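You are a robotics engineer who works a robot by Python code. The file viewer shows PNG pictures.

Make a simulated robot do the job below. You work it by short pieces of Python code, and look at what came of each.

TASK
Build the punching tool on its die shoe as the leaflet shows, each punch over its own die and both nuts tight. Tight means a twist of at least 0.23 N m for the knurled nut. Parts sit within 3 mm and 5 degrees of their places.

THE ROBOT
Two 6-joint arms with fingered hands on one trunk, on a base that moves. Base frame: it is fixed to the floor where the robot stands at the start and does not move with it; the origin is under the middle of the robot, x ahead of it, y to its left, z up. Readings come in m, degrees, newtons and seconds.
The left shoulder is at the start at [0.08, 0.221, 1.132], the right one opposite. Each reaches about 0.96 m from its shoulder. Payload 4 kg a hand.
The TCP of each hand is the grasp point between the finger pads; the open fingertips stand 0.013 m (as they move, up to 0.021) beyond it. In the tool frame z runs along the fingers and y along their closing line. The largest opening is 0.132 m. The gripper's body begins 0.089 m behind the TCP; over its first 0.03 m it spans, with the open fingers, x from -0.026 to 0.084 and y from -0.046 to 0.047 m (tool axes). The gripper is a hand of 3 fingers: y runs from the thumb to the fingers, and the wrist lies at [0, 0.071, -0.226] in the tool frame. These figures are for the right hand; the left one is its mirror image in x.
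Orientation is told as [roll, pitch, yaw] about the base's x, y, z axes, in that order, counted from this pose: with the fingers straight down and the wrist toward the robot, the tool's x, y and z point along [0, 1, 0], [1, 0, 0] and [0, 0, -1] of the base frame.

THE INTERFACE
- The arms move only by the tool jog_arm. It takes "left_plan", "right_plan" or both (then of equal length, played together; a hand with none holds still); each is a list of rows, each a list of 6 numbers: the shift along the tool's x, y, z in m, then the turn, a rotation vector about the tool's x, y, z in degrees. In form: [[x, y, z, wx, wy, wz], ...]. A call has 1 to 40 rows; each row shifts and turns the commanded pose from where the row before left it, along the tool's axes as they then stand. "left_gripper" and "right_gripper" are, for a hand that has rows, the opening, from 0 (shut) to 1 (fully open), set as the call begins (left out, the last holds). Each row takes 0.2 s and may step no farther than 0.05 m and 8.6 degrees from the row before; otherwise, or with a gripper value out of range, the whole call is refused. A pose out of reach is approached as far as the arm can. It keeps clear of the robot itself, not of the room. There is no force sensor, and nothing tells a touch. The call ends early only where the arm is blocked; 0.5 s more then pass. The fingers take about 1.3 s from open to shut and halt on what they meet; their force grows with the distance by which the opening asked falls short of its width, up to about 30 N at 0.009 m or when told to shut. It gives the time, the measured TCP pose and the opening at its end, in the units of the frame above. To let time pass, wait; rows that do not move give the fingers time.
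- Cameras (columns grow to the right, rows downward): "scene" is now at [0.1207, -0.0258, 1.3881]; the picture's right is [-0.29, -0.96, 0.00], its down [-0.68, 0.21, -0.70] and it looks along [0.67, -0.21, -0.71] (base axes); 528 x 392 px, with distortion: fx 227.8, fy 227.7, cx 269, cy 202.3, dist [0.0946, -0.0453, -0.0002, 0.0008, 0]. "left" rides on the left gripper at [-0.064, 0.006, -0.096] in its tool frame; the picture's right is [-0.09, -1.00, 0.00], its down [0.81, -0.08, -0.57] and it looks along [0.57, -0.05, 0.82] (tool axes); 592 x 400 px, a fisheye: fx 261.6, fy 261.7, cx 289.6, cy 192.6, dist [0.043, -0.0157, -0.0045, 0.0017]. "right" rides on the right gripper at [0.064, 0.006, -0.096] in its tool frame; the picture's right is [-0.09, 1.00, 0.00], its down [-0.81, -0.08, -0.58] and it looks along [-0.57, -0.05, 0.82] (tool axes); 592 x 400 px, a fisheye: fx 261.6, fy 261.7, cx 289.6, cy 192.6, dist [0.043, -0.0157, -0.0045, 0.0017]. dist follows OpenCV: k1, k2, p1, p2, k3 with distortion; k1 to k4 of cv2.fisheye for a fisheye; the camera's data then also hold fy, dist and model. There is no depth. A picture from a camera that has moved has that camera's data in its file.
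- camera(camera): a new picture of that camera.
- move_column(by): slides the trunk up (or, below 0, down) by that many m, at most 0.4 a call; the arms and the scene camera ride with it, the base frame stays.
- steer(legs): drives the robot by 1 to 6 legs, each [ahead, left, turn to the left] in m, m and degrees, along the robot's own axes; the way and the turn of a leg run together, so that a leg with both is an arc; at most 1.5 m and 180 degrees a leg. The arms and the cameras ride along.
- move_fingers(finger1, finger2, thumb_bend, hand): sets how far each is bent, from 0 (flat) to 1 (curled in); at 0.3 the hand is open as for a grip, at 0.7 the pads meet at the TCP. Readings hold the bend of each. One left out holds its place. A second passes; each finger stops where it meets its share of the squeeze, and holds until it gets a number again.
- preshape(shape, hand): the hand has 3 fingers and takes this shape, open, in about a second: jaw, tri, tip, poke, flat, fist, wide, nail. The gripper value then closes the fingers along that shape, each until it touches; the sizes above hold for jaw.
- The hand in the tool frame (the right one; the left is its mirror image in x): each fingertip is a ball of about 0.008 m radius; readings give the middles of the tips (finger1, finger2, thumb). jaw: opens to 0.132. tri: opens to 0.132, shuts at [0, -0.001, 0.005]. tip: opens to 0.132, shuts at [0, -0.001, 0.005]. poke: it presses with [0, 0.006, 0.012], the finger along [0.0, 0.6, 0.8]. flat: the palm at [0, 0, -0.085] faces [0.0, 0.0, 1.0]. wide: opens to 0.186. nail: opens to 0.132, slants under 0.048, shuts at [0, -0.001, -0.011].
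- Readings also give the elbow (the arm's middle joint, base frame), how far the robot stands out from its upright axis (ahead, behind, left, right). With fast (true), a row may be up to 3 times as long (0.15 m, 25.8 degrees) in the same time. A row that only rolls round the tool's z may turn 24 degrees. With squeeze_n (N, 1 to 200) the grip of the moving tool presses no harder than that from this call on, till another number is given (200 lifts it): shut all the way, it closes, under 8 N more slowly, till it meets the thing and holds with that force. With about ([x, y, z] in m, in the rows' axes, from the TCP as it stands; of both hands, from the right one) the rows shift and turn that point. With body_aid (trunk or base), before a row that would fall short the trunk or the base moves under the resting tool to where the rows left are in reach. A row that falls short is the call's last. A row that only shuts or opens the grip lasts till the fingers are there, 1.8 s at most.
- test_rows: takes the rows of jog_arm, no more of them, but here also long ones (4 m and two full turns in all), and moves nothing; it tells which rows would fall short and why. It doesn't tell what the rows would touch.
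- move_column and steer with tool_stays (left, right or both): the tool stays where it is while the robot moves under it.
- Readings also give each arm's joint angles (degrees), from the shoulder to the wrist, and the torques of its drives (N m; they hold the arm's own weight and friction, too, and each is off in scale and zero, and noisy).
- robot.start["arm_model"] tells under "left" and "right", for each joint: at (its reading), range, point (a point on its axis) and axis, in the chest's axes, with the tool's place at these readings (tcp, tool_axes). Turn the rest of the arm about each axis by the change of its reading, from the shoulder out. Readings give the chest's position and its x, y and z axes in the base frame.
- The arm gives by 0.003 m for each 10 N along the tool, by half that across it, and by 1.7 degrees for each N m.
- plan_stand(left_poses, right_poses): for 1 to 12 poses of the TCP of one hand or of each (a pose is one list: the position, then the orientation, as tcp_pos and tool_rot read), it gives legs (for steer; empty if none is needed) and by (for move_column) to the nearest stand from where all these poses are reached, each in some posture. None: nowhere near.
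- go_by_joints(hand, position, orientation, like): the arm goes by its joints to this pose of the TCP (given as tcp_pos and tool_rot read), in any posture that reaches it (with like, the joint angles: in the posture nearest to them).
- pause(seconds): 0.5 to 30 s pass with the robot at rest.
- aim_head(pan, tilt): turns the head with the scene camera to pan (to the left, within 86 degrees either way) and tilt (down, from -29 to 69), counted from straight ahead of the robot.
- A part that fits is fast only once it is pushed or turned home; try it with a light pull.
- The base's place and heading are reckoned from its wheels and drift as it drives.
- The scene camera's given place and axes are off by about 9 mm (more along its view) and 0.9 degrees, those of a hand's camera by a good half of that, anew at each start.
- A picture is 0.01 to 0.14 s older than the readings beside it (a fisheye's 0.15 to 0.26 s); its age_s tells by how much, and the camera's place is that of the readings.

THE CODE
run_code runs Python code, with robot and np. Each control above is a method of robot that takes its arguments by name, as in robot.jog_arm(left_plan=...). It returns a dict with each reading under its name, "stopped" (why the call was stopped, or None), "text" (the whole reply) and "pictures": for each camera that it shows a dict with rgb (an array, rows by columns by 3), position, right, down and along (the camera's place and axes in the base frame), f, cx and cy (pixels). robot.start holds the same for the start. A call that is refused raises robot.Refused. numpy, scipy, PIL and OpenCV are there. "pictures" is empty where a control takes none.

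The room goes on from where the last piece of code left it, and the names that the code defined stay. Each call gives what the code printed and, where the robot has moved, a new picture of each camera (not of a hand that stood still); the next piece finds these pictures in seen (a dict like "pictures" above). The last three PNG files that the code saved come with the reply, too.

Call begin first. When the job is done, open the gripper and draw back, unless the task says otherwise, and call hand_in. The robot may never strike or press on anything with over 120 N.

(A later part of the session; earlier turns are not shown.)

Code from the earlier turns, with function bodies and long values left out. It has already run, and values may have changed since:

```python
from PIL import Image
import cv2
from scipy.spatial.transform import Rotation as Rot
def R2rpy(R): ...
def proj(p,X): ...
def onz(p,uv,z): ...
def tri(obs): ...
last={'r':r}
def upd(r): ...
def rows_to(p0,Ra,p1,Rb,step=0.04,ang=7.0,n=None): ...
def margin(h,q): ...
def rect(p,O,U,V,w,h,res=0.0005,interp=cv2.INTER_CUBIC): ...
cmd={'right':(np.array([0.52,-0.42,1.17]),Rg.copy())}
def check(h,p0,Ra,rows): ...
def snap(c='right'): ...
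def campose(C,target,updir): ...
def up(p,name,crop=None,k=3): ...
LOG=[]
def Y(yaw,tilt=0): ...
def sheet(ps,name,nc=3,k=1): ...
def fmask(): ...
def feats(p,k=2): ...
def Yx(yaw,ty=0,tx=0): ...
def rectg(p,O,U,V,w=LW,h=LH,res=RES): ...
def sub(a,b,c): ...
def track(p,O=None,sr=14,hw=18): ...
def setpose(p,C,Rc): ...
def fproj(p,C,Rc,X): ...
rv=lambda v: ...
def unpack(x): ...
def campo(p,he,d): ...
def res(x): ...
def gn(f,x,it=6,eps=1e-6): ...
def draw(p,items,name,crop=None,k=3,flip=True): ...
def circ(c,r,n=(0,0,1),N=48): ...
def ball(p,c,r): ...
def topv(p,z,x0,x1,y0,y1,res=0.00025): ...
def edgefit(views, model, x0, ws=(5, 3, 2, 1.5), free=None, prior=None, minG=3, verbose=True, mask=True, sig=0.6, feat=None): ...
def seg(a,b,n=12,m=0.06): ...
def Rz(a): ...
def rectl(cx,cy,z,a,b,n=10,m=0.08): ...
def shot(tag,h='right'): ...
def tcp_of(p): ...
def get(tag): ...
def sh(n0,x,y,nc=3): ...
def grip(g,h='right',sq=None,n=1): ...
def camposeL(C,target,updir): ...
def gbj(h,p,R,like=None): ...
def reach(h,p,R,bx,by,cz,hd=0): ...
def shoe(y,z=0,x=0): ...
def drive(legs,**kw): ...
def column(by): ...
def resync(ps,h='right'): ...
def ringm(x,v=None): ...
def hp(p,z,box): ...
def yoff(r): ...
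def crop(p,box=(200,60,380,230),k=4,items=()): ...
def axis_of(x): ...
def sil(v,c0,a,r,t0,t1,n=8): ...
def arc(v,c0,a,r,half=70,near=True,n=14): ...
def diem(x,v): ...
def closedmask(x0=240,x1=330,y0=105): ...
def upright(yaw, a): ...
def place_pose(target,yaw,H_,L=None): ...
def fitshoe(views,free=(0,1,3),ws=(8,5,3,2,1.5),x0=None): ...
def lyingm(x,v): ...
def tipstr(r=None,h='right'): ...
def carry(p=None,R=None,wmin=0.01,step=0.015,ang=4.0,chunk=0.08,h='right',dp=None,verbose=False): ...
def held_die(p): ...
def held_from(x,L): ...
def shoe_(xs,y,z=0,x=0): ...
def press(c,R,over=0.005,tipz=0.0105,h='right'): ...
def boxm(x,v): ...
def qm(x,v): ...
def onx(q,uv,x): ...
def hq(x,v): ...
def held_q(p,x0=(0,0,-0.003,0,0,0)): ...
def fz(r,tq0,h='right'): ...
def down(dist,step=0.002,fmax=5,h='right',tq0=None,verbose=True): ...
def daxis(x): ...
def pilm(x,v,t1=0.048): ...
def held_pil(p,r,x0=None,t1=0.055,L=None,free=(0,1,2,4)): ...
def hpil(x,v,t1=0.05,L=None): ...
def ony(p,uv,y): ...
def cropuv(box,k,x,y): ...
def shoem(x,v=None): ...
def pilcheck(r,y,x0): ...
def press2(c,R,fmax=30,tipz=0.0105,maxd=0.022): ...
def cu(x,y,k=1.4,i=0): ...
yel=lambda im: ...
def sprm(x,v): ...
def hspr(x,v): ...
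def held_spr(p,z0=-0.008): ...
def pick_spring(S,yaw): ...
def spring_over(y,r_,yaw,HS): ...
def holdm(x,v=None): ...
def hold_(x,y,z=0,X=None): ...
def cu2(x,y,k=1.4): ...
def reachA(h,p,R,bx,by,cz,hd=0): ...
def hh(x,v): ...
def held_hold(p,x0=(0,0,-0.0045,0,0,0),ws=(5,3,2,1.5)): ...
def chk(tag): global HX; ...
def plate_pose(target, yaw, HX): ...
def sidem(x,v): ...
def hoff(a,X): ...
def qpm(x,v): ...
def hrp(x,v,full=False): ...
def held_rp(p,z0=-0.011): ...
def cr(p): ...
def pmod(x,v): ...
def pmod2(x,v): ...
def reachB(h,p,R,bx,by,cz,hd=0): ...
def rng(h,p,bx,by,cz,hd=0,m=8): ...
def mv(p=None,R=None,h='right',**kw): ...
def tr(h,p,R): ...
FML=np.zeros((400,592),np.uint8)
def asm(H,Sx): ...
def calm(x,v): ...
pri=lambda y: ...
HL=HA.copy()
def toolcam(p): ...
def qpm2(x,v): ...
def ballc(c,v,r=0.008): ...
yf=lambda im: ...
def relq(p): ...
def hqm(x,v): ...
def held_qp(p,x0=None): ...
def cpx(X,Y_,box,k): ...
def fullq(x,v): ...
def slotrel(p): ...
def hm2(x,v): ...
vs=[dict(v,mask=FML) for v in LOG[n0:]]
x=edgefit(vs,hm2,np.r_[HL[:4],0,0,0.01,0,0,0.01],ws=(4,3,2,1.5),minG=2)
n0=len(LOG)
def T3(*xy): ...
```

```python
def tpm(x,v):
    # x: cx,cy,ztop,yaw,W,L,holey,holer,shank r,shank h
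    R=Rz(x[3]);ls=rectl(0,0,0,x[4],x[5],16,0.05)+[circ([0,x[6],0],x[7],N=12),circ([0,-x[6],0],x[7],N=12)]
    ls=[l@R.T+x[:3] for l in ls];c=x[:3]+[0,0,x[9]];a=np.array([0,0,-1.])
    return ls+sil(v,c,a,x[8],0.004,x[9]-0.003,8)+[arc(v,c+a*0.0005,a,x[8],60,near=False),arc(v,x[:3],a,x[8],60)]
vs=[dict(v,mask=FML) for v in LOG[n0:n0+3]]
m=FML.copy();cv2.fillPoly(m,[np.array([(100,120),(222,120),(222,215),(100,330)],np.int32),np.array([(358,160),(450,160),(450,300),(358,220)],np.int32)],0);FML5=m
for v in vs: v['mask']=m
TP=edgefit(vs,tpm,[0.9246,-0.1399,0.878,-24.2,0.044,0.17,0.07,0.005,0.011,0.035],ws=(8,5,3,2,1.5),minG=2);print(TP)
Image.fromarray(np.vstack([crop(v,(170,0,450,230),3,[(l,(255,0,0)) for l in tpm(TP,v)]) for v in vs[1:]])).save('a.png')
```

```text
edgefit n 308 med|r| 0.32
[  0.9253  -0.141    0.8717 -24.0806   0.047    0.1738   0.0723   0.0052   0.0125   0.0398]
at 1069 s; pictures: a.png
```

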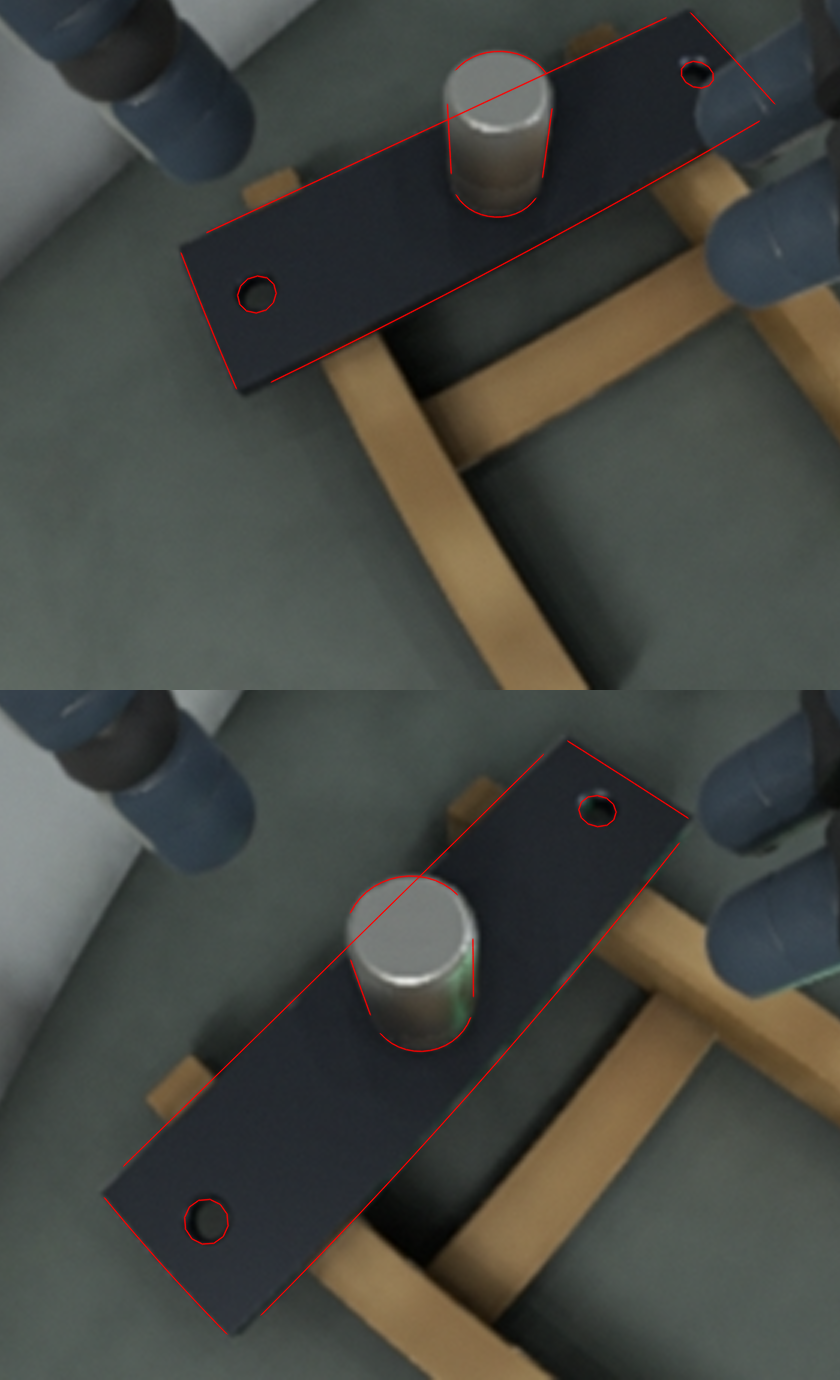

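```python
x=TP.copy();x[6]=0.070;x[2]=0.878;x[4:6]*=0.968;x[8]=0.012;x[9]=0.035
TP=edgefit(vs,tpm,x,ws=(3,2,1.5),minG=2,free=[0,1,2,3,4,5,7,8,9]);print(TP)
resync(LOG[n0:n0+3],'left')
RG=Y(-176);cs=np.array([0,yoff(0.012),0])
pg=np.r_[TP[:2],0.900]-RG@cs
mv(pg+[0,0,0.04],RG,h='left',g=0.38,step=0.01)
mv(pg,RG,h='left',step=0.008)
p=shot('tp1','left');pt,Rt=tcp_of(p)
x=edgefit([dict(p,mask=FML5)],tpm,TP,ws=(4,3,2,1.5),minG=2,free=[0,1,3]);print((Rt.T@(x[:3]-pt)*1000).round(1),x[3])
draw(p,[(l,(255,0,0)) for l in tpm(x,p)],'a.png',(120,0,470,300),3)
```

```text
edgefit n 306 med|r| 0.33
[  0.925   -0.1406   0.8743 -24.0448   0.0444   0.1719   0.07     0.0052   0.0127   0.0378]
resync [-0.2  2.1  0.4] [-0.05 -0.11 -0.13]
at [ 0.9268 -0.1406  0.94  ] [  -0.1   -0.2 -175.9] err mm [ 0.4 -0.1 -0. ] deg [0.1 0.2 0.1] w 0.0496 q [-8.0, 30.0, 59.0, -10.0, -50.0, -164.0] cz 1.5137
at [ 0.9267 -0.141   0.8994] [  -0.1   -0.2 -175.9] err mm [ 0.3 -0.5 -0.6] deg [0.1 0.2 0.1] w 0.05 q [-8.0, 32.0, 49.0, -12.0, -42.0, -162.0] cz 1.5137
edgefit n 83 med|r| 0.44
[ 0.7  1.7 24.9] -24.128055072828325
at 1072 s; pictures: scene, left, a.png
```

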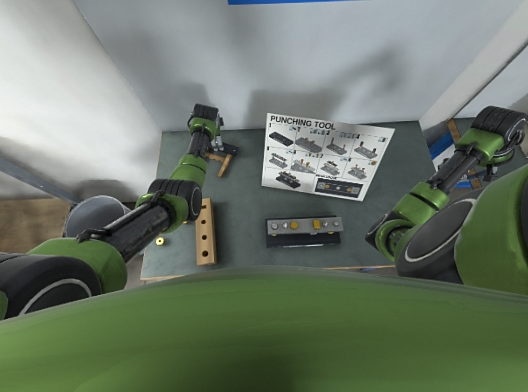

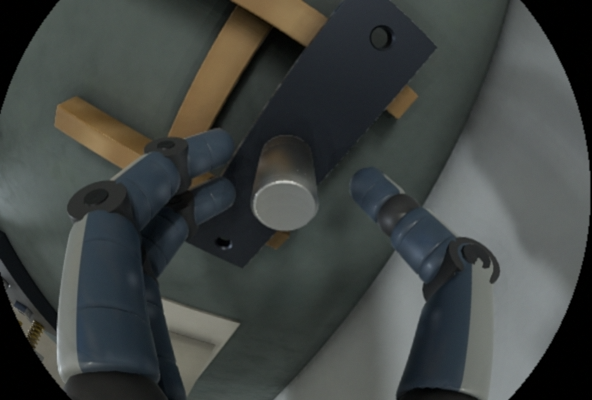

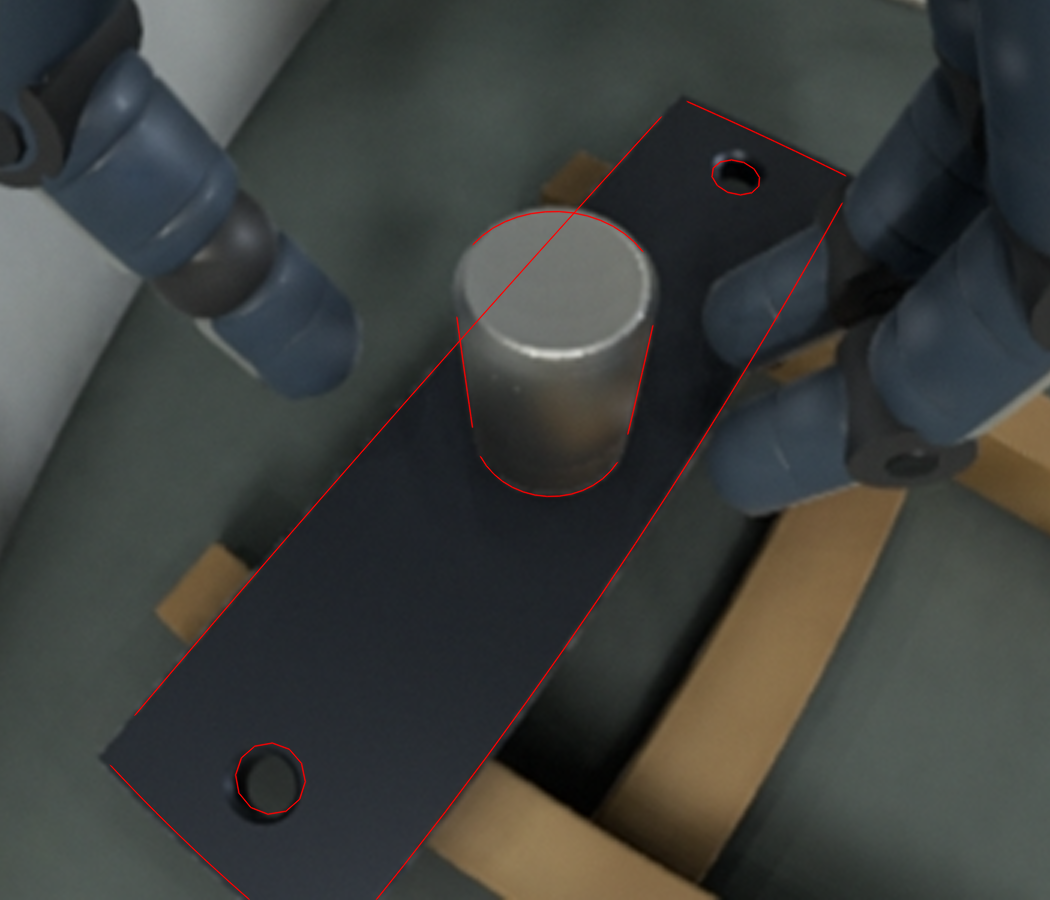

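```python
v4=vs+[dict(p,mask=FML5)]
def tpm_o(x,v):
    l=tpm(x,v);return l[:4]+l[6:]
x=TP.copy();x[2]=0.877
TP=edgefit(v4,tpm_o,x,ws=(4,3,2,1.5),minG=2,free=[0,1,2,3,4,5,8,9]);print(TP)
a=crop(v4[3],(200,0,450,280),3,[(l,(255,0,0)) for l in tpm(TP,v4[3])])
tq_free=np.array(upd(robot.pause(seconds=0.5))['left_joint torques'])
r=grip(0,'left',sq=25,n=3);print(tipstr(h='left'))
mv(dp=[0,0,0.008],h='left',step=0.002)
p=shot('tp2','left');print('fz',fz(last['r'],tq_free,'left'),tipstr(h='left'))
b=crop(p,(200,0,450,280),3,[(l,(255,0,0)) for l in tpm(TP,p)])
Image.fromarray(np.hstack([a,b])).save('a.png')
```

```text
edgefit n 328 med|r| 0.35
[  0.9252  -0.1406   0.8744 -24.114    0.0447   0.172    0.07     0.0052   0.0127   0.0376]
t1075.7 w17.4 [[-12.0, 16.5, 5.0], [11.8, 15.7, 5.7], [-0.6, -15.2, 3.1]]
at [ 0.9274 -0.1403  0.9089] [   0.    -0.2 -175.9] err mm [1.  0.2 0.9] deg [-0.   0.2  0.1] w 0.0174 q [-8.0, 32.0, 52.0, -11.0, -44.0, -162.0] cz 1.5134
fz -4.462580746946002 t1078.1 w17.3 [[-12.0, 16.5, 5.0], [11.8, 15.7, 5.7], [-0.2, -13.5, 2.7]]
at 1078 s; pictures: scene, left, a.png
```

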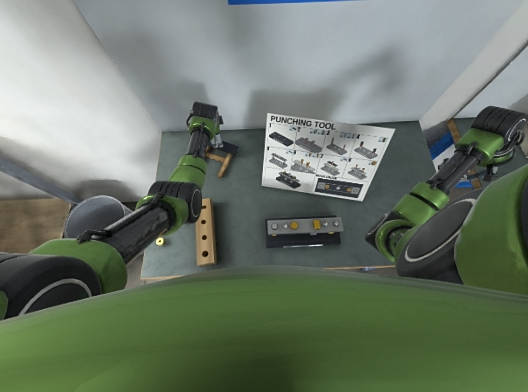

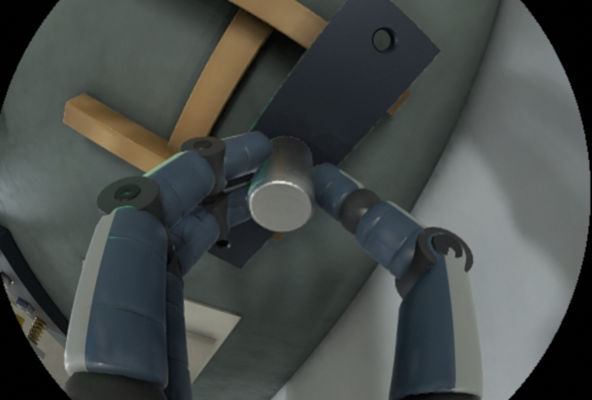

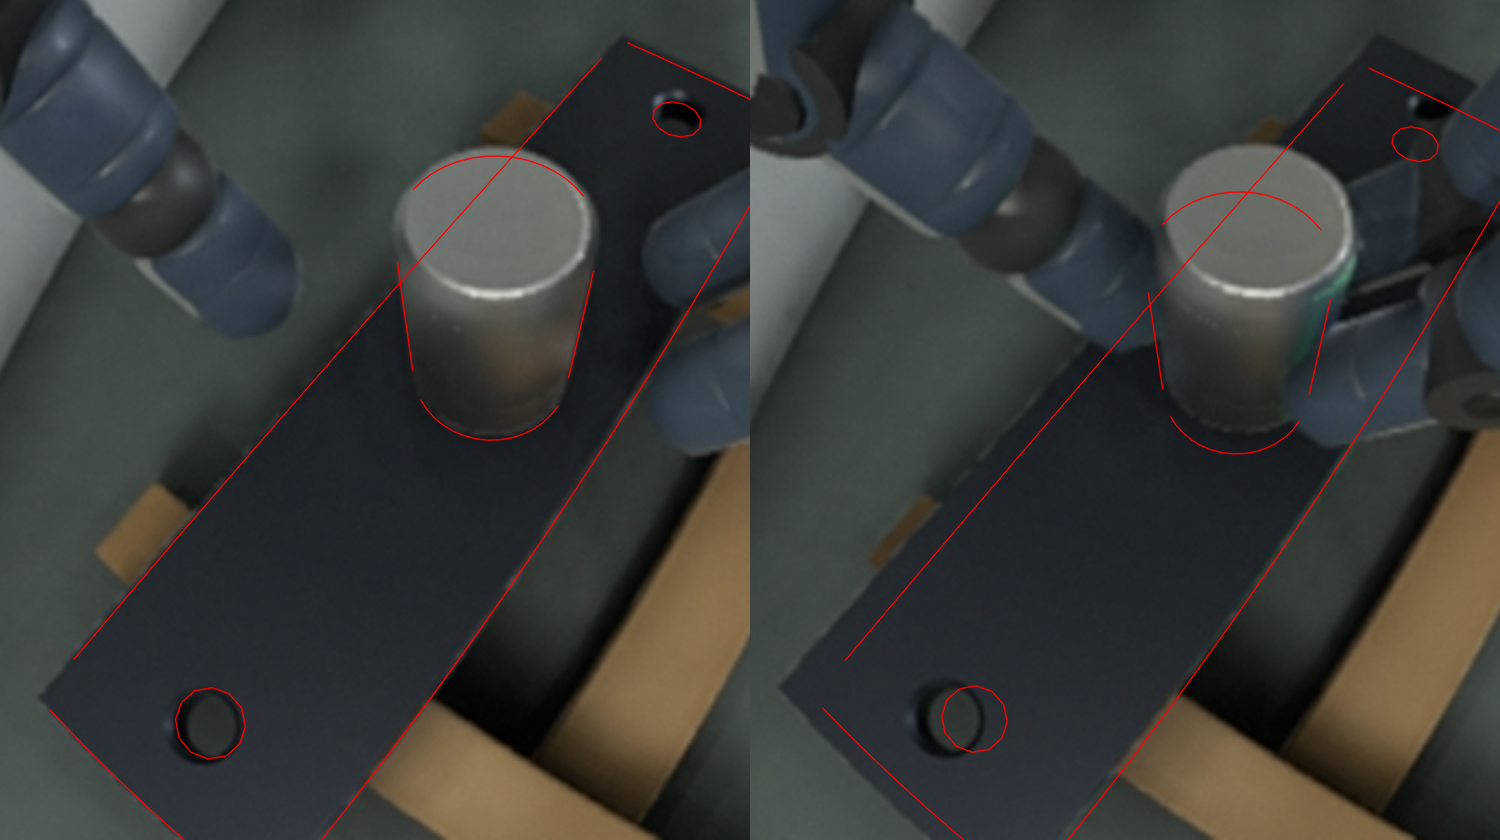

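```python
def plate_lines(c,R,W,L,t,v,shank=True,r=0.0125,hs=0.035):
    cam=R.T@(v['position']-c);ls=[]
    for s in (-1,1):
        z=-t if s*cam[0]>W/2 else 0;ls.append(seg([s*W/2,-L/2,z],[s*W/2,L/2,z],24,0.04))
        z=-t if s*cam[1]>L/2 else 0;ls.append(seg([-W/2,s*L/2,z],[W/2,s*L/2,z],8,0.08))
    ls=[l@R.T+c for l in ls];a=-R[:,2];top=c-a*hs
    if shank: ls+=sil(v,top,a,r,0.004,hs-0.003,8)+[arc(v,top+a*0.0005,a,r,60,near=False),arc(v,c,a,r,60)]
    return ls
def tpm2(x,v): return plate_lines(x[:3],Rz(x[3]),x[4],x[5],x[6],v,True,x[7],x[8])
m=FML5.copy()
vv=[]
for v in v4:
    mk=m.copy();uv=proj(v,np.array([[0.925,-0.1406,0.913]]))[0];vv.append(dict(v,mask=mk))
TP2=edgefit(vv,tpm2,[0.925,-0.1406,0.877,-24.1,0.044,0.170,0.008,0.0125,0.036],ws=(3,2,1.5),minG=2.5);print(TP2)
holes=lambda c,R,z=0,r=0.005:[circ([0,s*0.07,z],r,N=16)@R.T+c for s in(1,-1)]
a=crop(v4[3],(180,0,450,280),3,[(l,(255,0,0)) for l in tpm2(TP2,v4[3])]+[(l,(0,255,0)) for l in holes(TP2[:3],Rz(TP2[3]))])
upd(robot.pause(seconds=5));p=shot('tp3','left');print(tipstr(h='left'))
d=np.abs(p['rgb'].astype(int)-get('tp2')['rgb']).max(2);
b=crop(dict(p,rgb=np.dstack([np.clip(d*6,0,255).astype(np.uint8)]*3)),(180,0,450,280),3)
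Image.fromarray(np.hstack([a,b])).save('a.png')
```

```text
edgefit n 329 med|r| 0.37
[  0.9252  -0.1405   0.8764 -23.9079   0.0423   0.1705   0.0113   0.0127   0.0357]
t1083.6 w16.9 [[-12.0, 16.5, 5.0], [11.8, 15.7, 5.7], [-0.3, -14.9, 3.1]]
at 1084 s; pictures: scene, a.png
```

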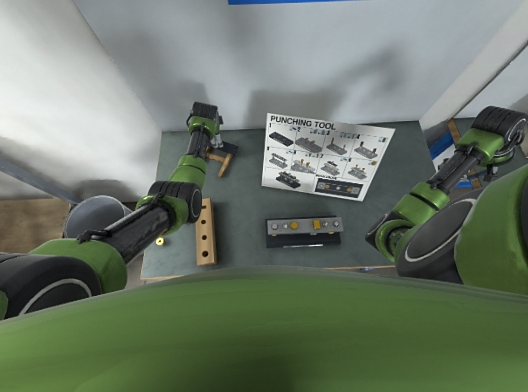

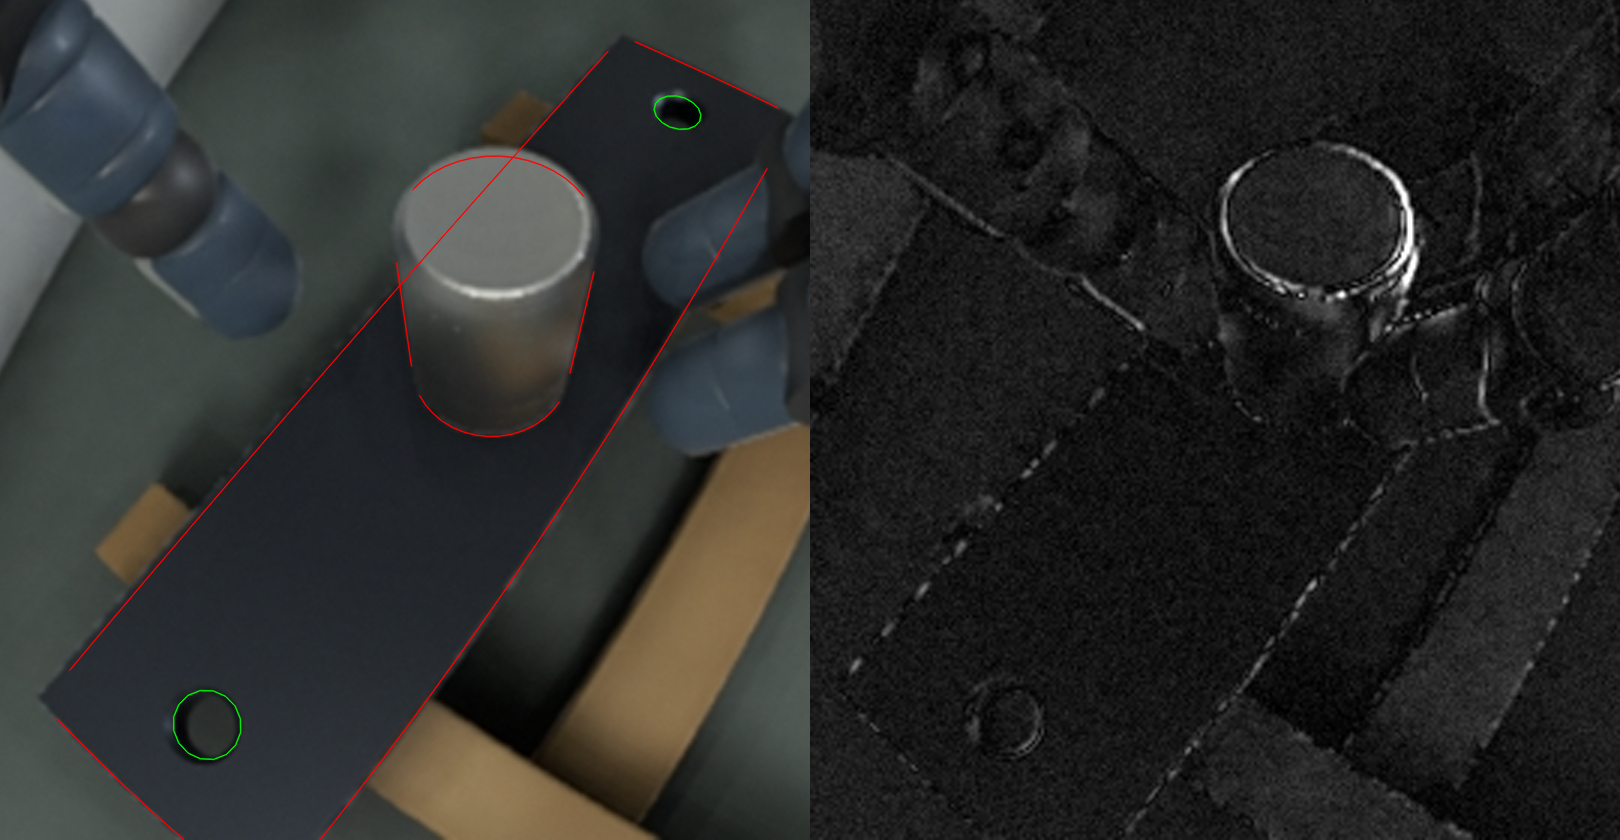

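```python
pa=cmd['left'][0]
carry(np.r_[pa[:2],0.955],h='left',wmin=0.013,step=0.006)
carry([0.72,-0.14,0.96],Y(-170),h='left',wmin=0.013,step=0.010,ang=2,chunk=0.11)
p=shot('tp4','left')
column(1.583-last['r']['chest position'][2])
p=shot('tp5','left');print(tipstr(h='left'))
Image.fromarray(np.hstack([crop(get(t),(180,0,470,290),3) for t in('tp4','tp5')])).save('a.png')
```

```text
at [ 0.9263 -0.1403  0.9558] [   0.    -0.2 -175.9] err mm [-0.1  0.2  0.8] deg [-0.   0.2  0.1] w 0.0169 q [-8.0, 30.0, 62.0, -10.0, -53.0, -164.0] cz 1.5134
   t1085.7 w16.9 [[-12.0, 16.5, 5.0], [11.8, 15.7, 5.7], [-0.3, -14.9, 3.1]]
at [ 0.7202 -0.1401  0.9608] [  -0.1    0.  -170.3] err mm [ 0.2 -0.1  0.8] deg [ 0.1  0.  -0.3] w 0.0169 q [-14.0, -2.0, 107.0, -16.0, -68.0, -155.0] cz 1.5141
   t1091.0 w16.9 [[-12.0, 16.5, 5.0], [11.8, 15.7, 5.7], [-0.3, -14.9, 3.1]]
right resid [0.4 1.4 2.4]
left resid [ 0.3  0.4 -1. ]
[0.2198, -0.2861, 1.5834] None
t1093.5 w16.9 [[-12.0, 16.5, 5.0], [11.8, 15.7, 5.7], [-0.3, -14.9, 3.1]]
at 1094 s; pictures: scene, right, left, a.png
```

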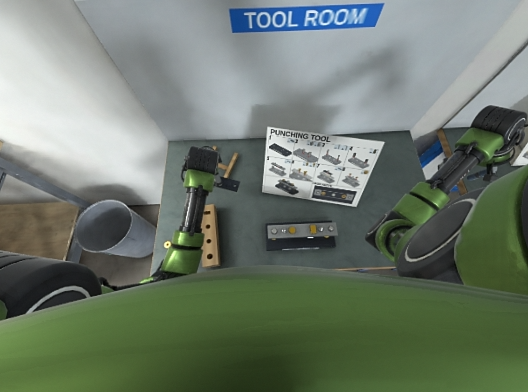

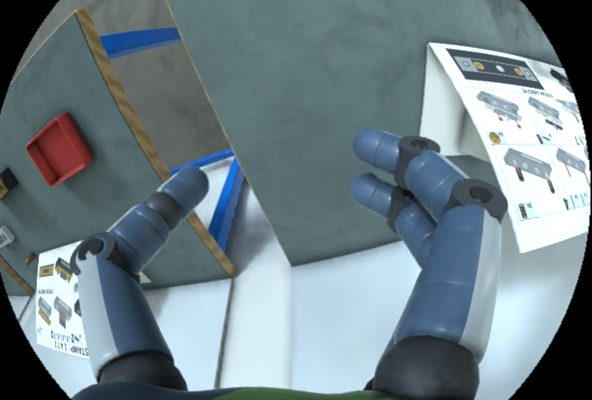

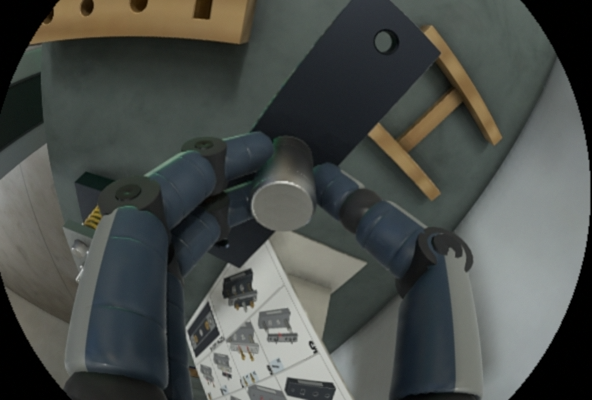

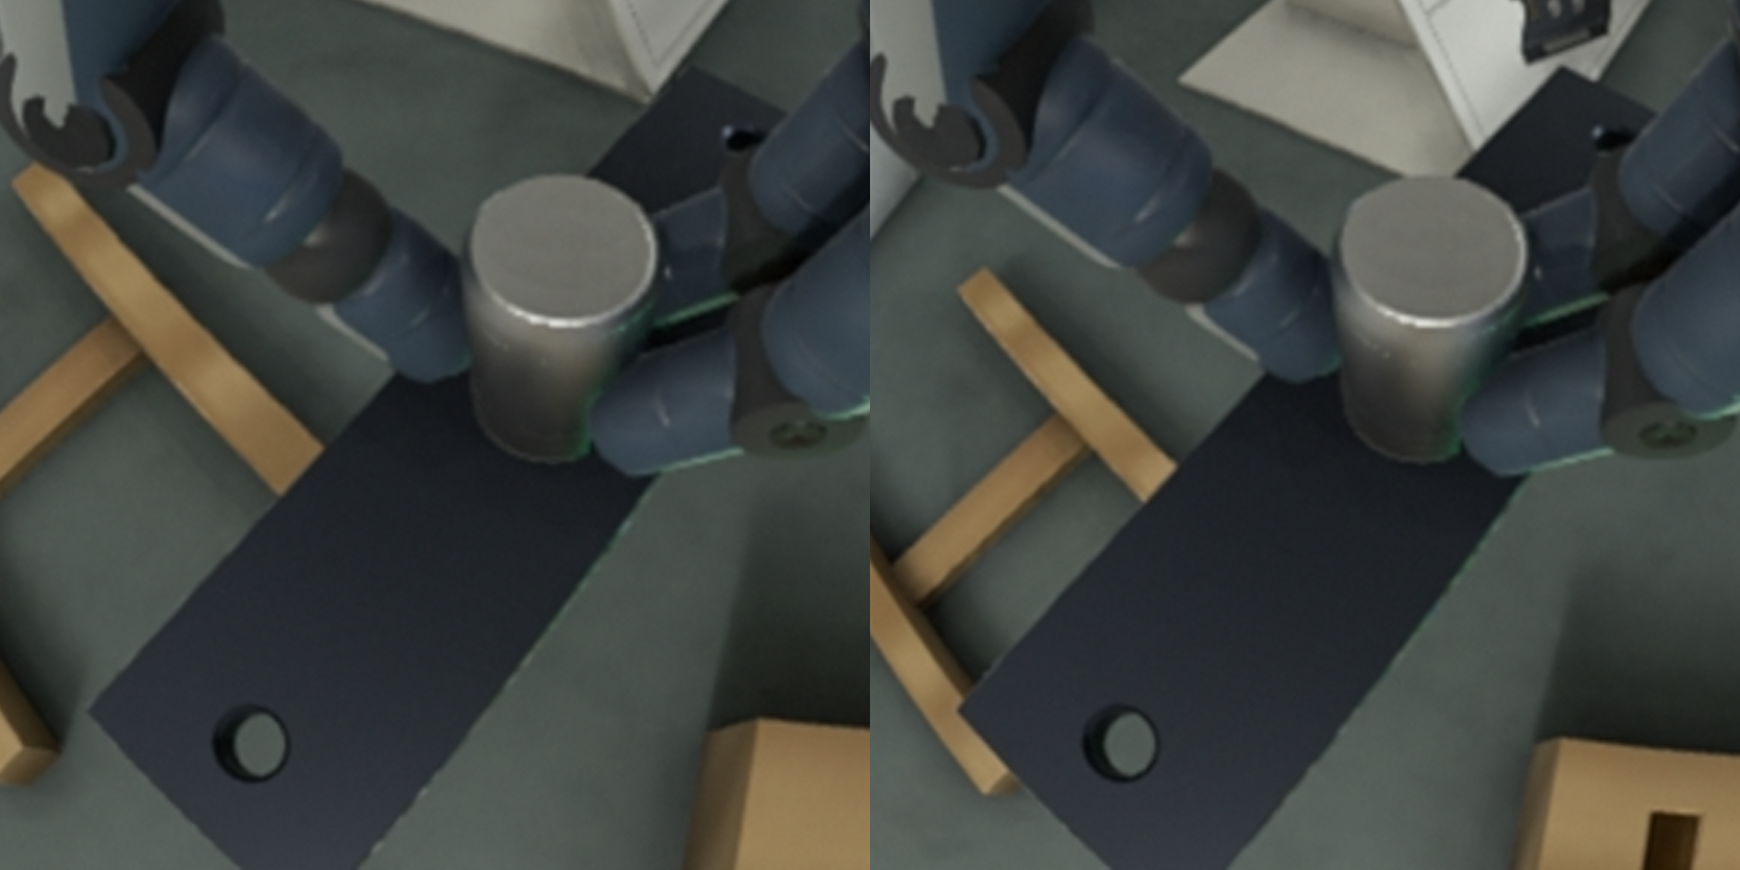

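```python
MH=FML.copy();cv2.fillPoly(MH,[np.array([(60,400),(60,190),(150,130),(262,124),(275,150),(250,175),(250,225),(228,232),(212,262),(190,400)],np.int32),np.array([(312,155),(345,165),(480,230),(490,400),(385,400),(400,280),(312,195)],np.int32)],0)
MH[:40,255:335]=1
qs=[dict(toolcam(get(t)),mask=MH,i=-1) for t in('tp4','tp5')]
for i,v in enumerate(vv): v['i']=i
Rin0=Y(-176).T@Rz(-24.0)
def inhand(x): return x[9:12],rv(x[12:15])@Rin0
def jm(x,v):
    if v['i']>=0:
        return plate_lines(x[:3]+x[15+3*v['i']:18+3*v['i']],Rz(x[3]),x[4],x[5],x[6],v,True,x[7],x[8])
    c,R=inhand(x);return plate_lines(c,R,x[4],x[5],x[6],v,True,x[7],x[8])
x0=np.r_[TP2,0.0,0.002,0.0225,0,0,0,np.zeros(12)];x0[4]=0.044;x0[6]=0.009
XJ=edgefit(vv+qs,jm,x0,ws=(4,3,2,1.5),minG=2.5,prior=lambda y:np.r_[y[15:]/0.0007*0.7,(y[9]-0.0003)/0.0005])
print(XJ[:9],(XJ[9:12]*1000).round(1),np.degrees(XJ[12:15]).round(2),(XJ[15:]*1000).round(1))
cI,RI=inhand(XJ)
a=crop(qs[1],(190,0,460,290),4,[(l,(255,0,0)) for l in jm(XJ,qs[1])]+[(l,(0,255,0)) for l in holes(cI,RI)]+[(l,(255,255,0)) for l in holes(cI,RI,-XJ[6])])
Image.fromarray(np.ascontiguousarray(a)).save('a.png')
```

```text
edgefit n 485 med|r| 0.2
[  0.9249  -0.1402   0.8764 -24.1711   0.0433   0.1704   0.0081   0.0127   0.0373] [ 0.3  1.5 22.4] [1.76 0.78 1.85] [ 0.2 -0.  -0.4 -0.4  1.  -0.  -0.6  0.1  0.1  0.2 -0.2  0.1]
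at 1094 s; pictures: a.png
```

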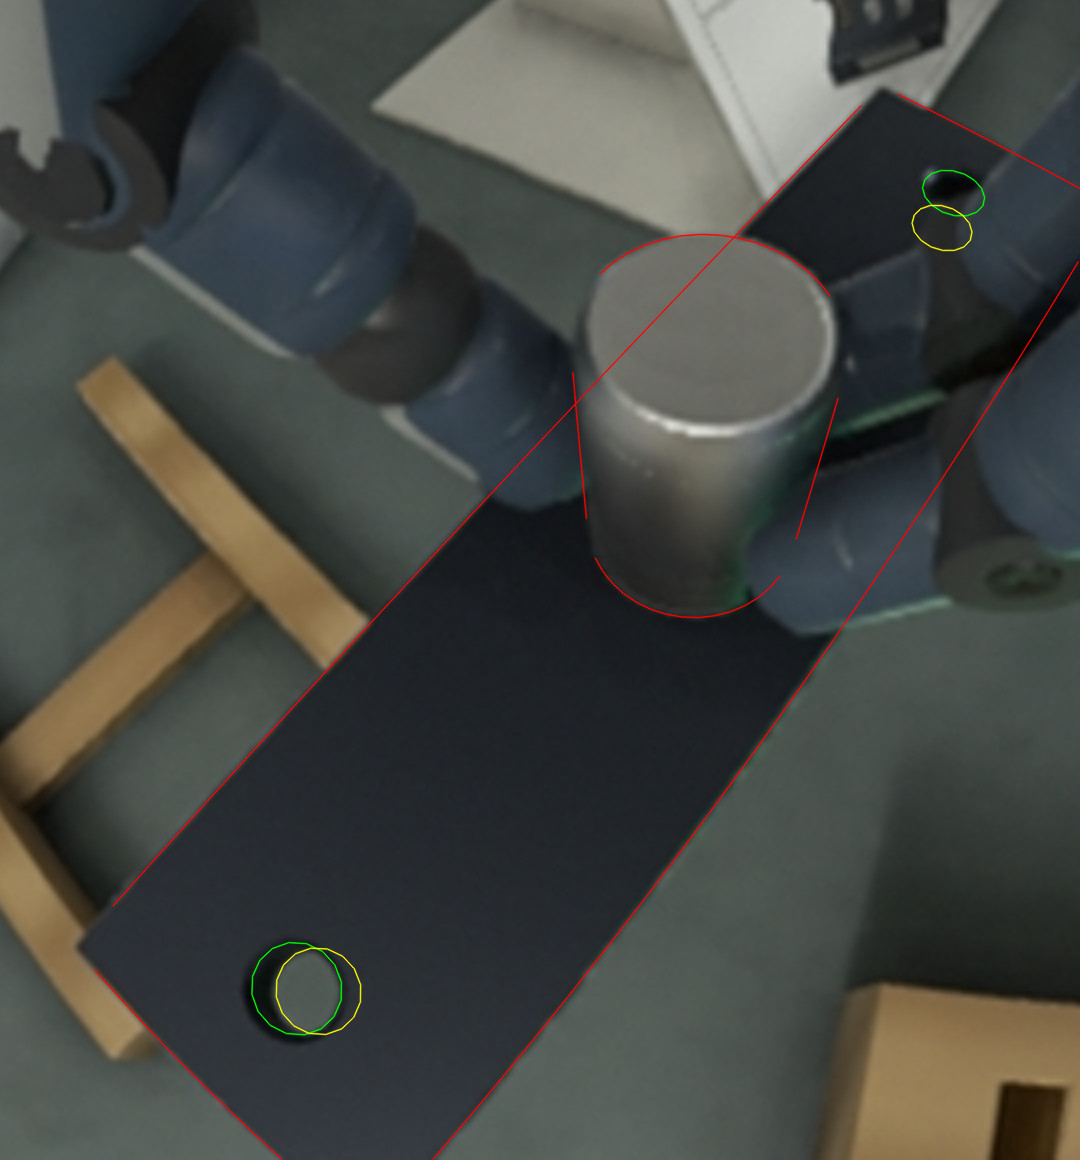

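```python
bx_=(200,30,400,330)
far=tri([(get('c1'),cpx(352,338,bx_,3)),(get('c2'),cpx(333,514,bx_,3)),(get('c3'),cpx(367,166,bx_,3))]);print(far)
H3=HL.copy();H3[:4]=[0.5085,-0.4512,0.9495,-2.55]
print(hold_(0,-0.07,0,H3),hold_(0,0.07,0,H3),onz(get('c3'),cpx(292,703,bx_,3),far[0][2]))
def tp_pose(H,zbot):
    Rp=Rz(H[3]);R=Rp@RI.T;c=np.r_[H[:2],zbot+0.008];return c-R@cI,R
pp,RR=tp_pose(H3,0.995);print(pp,R2rpy(RR))
pa,Ra_=cmd['left'];way=[(pa,Ra_),(np.array([0.57,-0.28,1.03]),Y(-160)),(pp,RR),(pp-[0,0,0.036],RR)]
rows=sum([rows_to(*way[i],*way[i+1],0.04,8) for i in range(len(way)-1)],[]);print(len(rows),check('left',pa,Ra_,rows)[1:]);t=robot.test_rows(left_plan=rows)['text'];print(t[:300])
if t.startswith('every'):
    carry(*way[1],h='left',wmin=0.013,step=0.010,ang=2,chunk=0.11)
    carry(*way[2],h='left',wmin=0.013,step=0.010,ang=2,chunk=0.11)
    p=shot('tp6','left');pt,Rt=tcp_of(p)
    draw(p,[(l,(255,0,0)) for l in holdm(H3)[:4]]+[(circ(hold_(0,s*0.07,0.03,H3),0.004),(0,255,0)) for s in(1,-1)]+[(l,(255,255,0)) for l in plate_lines(pt+Rt@cI,Rt@RI,0.0433,0.1704,0.008,p,False)],'a.png',(160,0,460,300),4)
```

```text
(array([ 0.5058, -0.5195,  0.9788]), [0.1, 0.6, 0.5])
[ 0.5054 -0.5211  0.9495] [ 0.5116 -0.3813  0.9495] [ 0.5128 -0.3804  0.9788]
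[ 0.5104 -0.4503  1.0253] [  -0.8086   -1.7453 -152.6887]
12 (11.319770204922477, np.float64(1.2068965599195258))
every row is in reach
left fingertips at the last pose, as now bent (base frame): [[0.49, -0.446, 0.985], [0.502, -0.467, 0.984], [0.524, -0.442, 0.986]]
at [ 0.5701 -0.2792  1.03  ] [  -0.2   -0.2 -160.2] err mm [0.1 0.8 0. ] deg [ 0.1  0.3 -0.2] w 0.0168 q [-49.0, -10.0, 114.0, -37.0, -88.0, -116.0] cz 1.583
   t1098.9 w16.8 [[-11.8, 16.2, 4.3], [11.8, 16.2, 3.5], [-0.3, -14.9, 3.1]]
at [ 0.5108 -0.4486  1.0273] [  -0.7   -1.4 -153.1] err mm [0.4 1.7 2. ] deg [ 0.1 -0.4 -0.4] w 0.0168 q [-69.0, 10.0, 93.0, -40.0, -104.0, -93.0] cz 1.5832
   t1104.0 w16.8 [[-11.8, 16.2, 4.3], [11.8, 16.2, 3.5], [0.2, -14.5, 3.0]]
at 1105 s; pictures: scene, left, a.png
```

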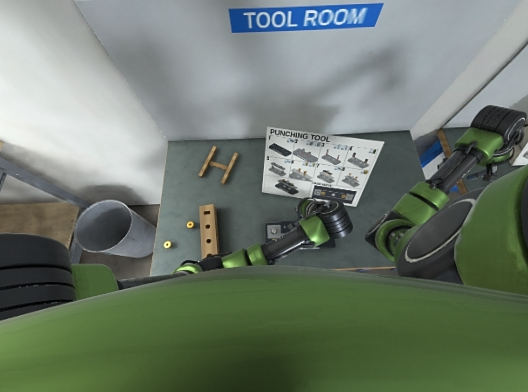

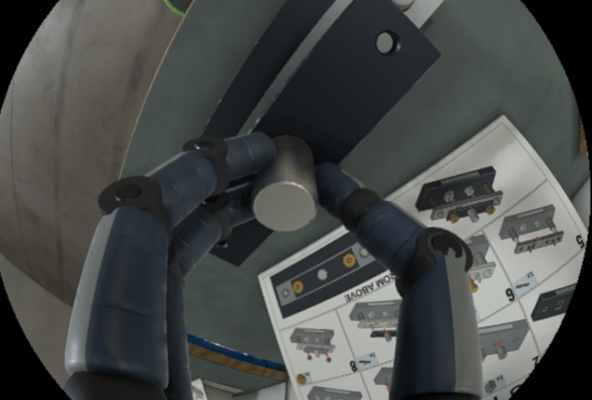

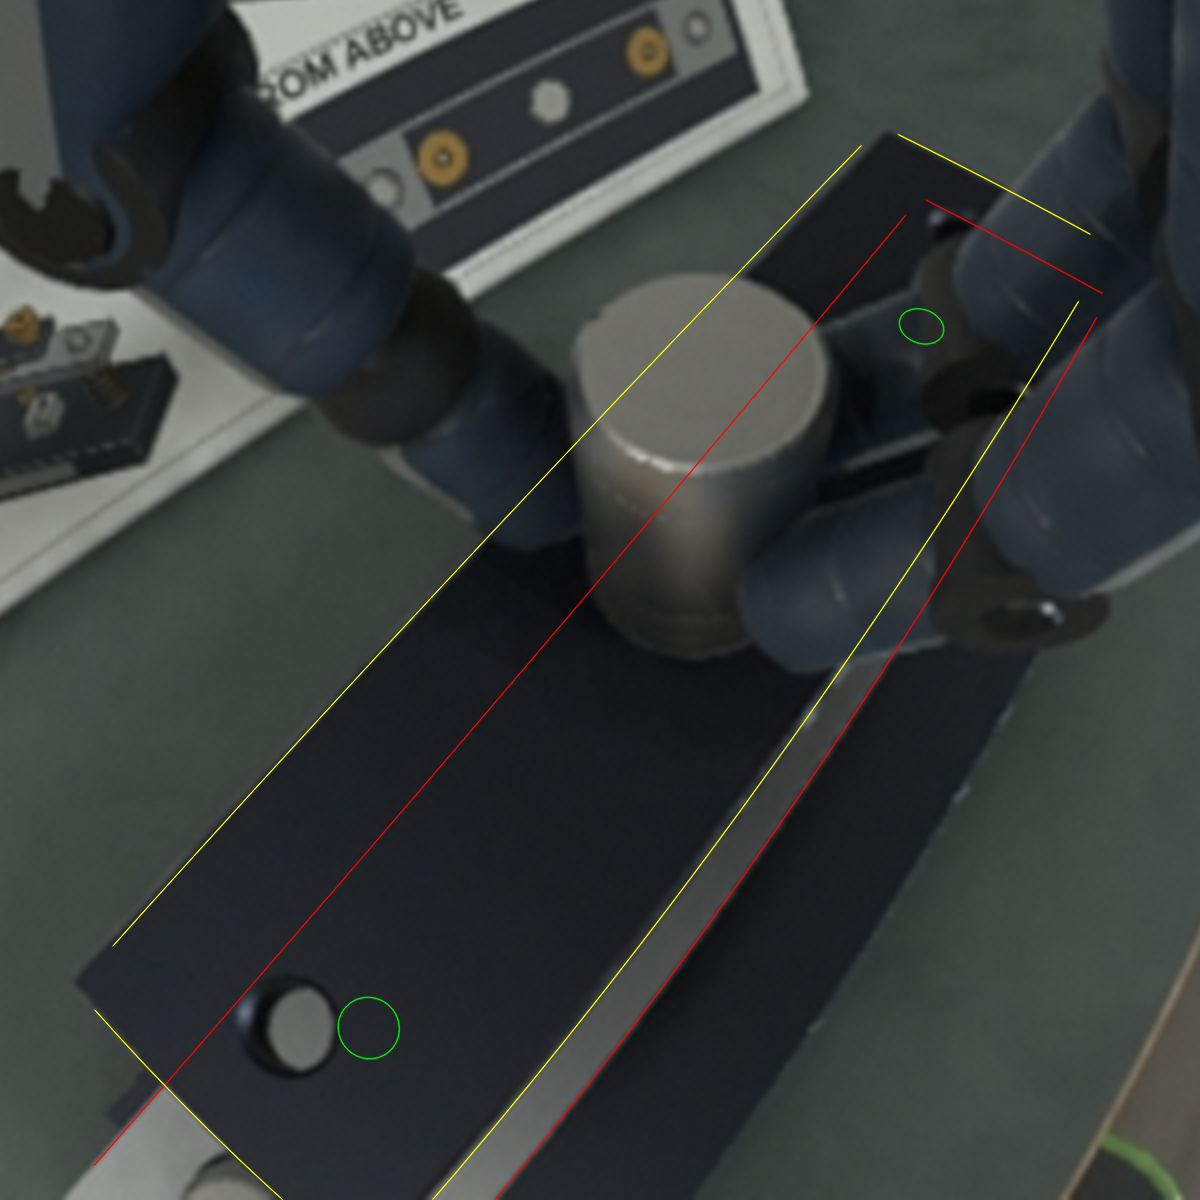

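```python
def fit_inhand(p):
    global cI,RI
    q=dict(toolcam(p),mask=MH)
    def mod(x,v): return plate_lines(cI+x[:3],rv(x[3:])@RI,0.0433,0.1704,0.0081,v,True,0.0127,0.0373)+[arc(v,cI+x[:3]+rv(x[3:])@RI@[0,0.07,0],-RI[:,2],0.0055,180,n=16)]
    x=edgefit([q],mod,np.zeros(6),ws=(2.5,1.5),minG=2.5,prior=lambda y:np.r_[y[:3]/0.0003,y[3:5]/0.004,y[5]/0.01],verbose=False)
    cI=cI+x[:3];RI=rv(x[3:])@RI;print(p['tag'],'inhand d',(x[:3]*1000).round(2),np.degrees(x[3:]).round(2))
def tp_rel(p,H):
    pt,Rt=tcp_of(p);c=pt+Rt@cI;R=Rt@RI
    for s in(1,-1): print('  hole bottom - stud top',s,((c+R@[0,s*0.07,-0.008]-hold_(0,s*0.07,0.03,H))*1000).round(1))
    print('  plate rotvec',np.degrees(Rot.from_matrix(R@Rz(H[3]).T).as_rotvec()).round(2));return c,R
def tp_draw(p,H,box=(160,0,460,300),k=4):
    c,R=tp_rel(p,H)
    return draw(p,[(l,(255,0,0)) for l in holdm(H)[:4]]+[(circ(hold_(0,s*0.07,0.03,H),0.004),(0,255,0)) for s in(1,-1)]+[(l,(255,255,0)) for l in plate_lines(c,R,0.0433,0.1704,0.008,p,False)],None,box,k)
H3[:2]=[0.509,-0.450]
fit_inhand(p);tp_rel(p,H3)
pp,RR=tp_pose(H3,0.9825)
mv(pp+[0,-0.001,-0.001],RR,h='left',step=0.004,ang=0.5)
p=shot('tp7','left');fit_inhand(p)
a=tp_draw(p,H3);b=crop(p,(365,20,410,65),12)
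a=a.copy();a[:540,:540]=b
Image.fromarray(a).save('a.png')
```

```text
tp6 inhand d [-0.27  0.16  0.1 ] [-0.92 -0.46  0.76]
  hole bottom - stud top 1 [ 0.5  0.7 17.2]
  hole bottom - stud top -1 [-2.4  0.8 17.3]
  plate rotvec [-0.02  0.72 -1.22]
at [ 0.5104 -0.4486  1.014 ] [  -0.6   -0.8 -152.2] err mm [-0.4  1.6  2. ] deg [ 0.2  0.1 -0.3] w 0.0168 q [-70.0, 10.0, 90.0, -40.0, -102.0, -91.0] cz 1.5832
tp7 inhand d [ 0.09 -0.06  0.11] [-0.04  0.01  0.04]
  hole bottom - stud top 1 [-0.   0.4  4. ]
  hole bottom - stud top -1 [-0.9  0.5  3.6]
  plate rotvec [ 0.18  0.12 -0.35]
at 1106 s; pictures: scene, left, a.png
```

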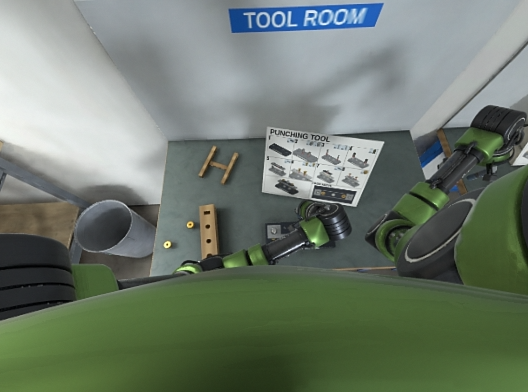

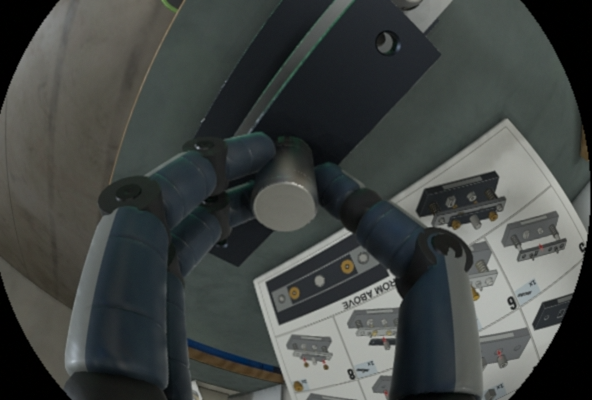

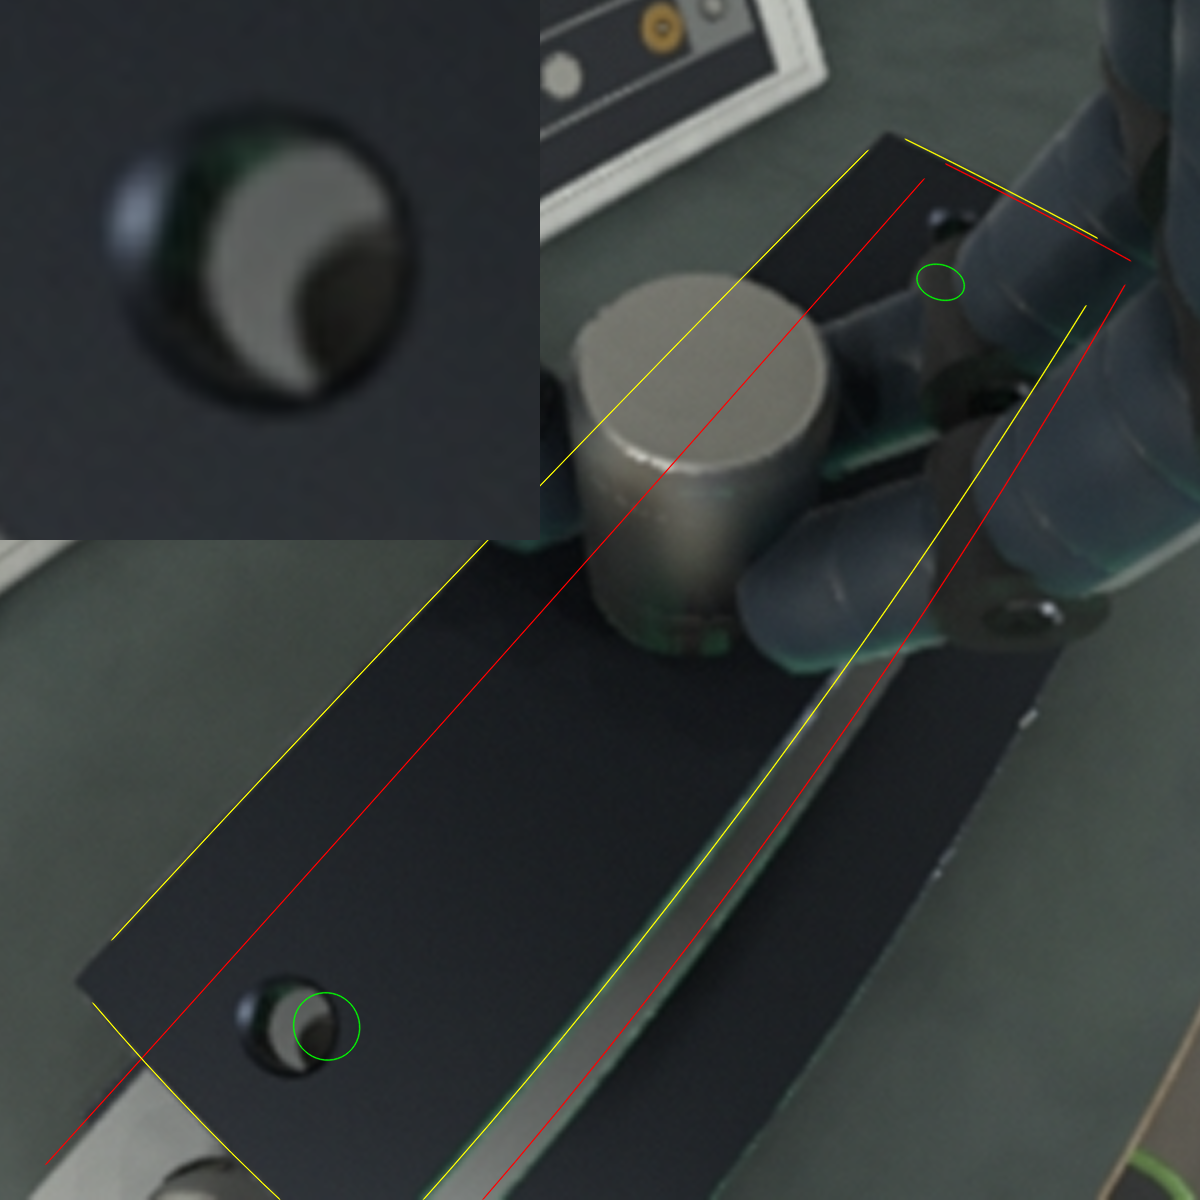

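```python
def asm_fit(p,stud_uv=None):
    def mod(x,v):
        return [np.array([hold_(-0.025,y,0,x) for y in np.linspace(-0.005,0.095,25)])]
    H=edgefit([dict(p,mask=None)],mod,H3,ws=(3,2,1.5),free=[0,3],minG=2.5,verbose=False)
    def mod2(x,v): return [np.array([x[:3]+Rz(x[3])@[-0.0544,y,0] for y in np.linspace(-0.045,0.13,35)])]
    S_=edgefit([dict(p,mask=None)],mod2,np.r_[0.5085,-0.4495,0.880,-2.3],ws=(4,3,2,1.5),free=[0,3],minG=2.5,verbose=False)
    print('holder',H[[0,3]],'shoe',S_[[0,3]])
    if stud_uv is not None:
        s=onz(p,stud_uv,0.9795);print('stud',s,'model',hold_(0,0.07,0.03,H));H[1]+=s[1]-hold_(0,0.07,0.03,H)[1]
    return H
H4=asm_fit(p,cpx(388,322,(365,20,410,65),12));c,R=tp_rel(p,H4)
```

```text
holder [   0.4891 -445.2717] shoe [ 0.5075 -2.0164]
stud [ 0.5103 -0.3783  0.9795] model [ 0.5588 -0.4442  0.9795]
  hole bottom - stud top 1 [-46.7  -1.3   4. ]
  hole bottom - stud top -1 [  85.7 -129.6    3.6]
  plate rotvec [ 0.24 -0.03 82.37]
at 1106 s; pictures: none, as the robot has not moved
```

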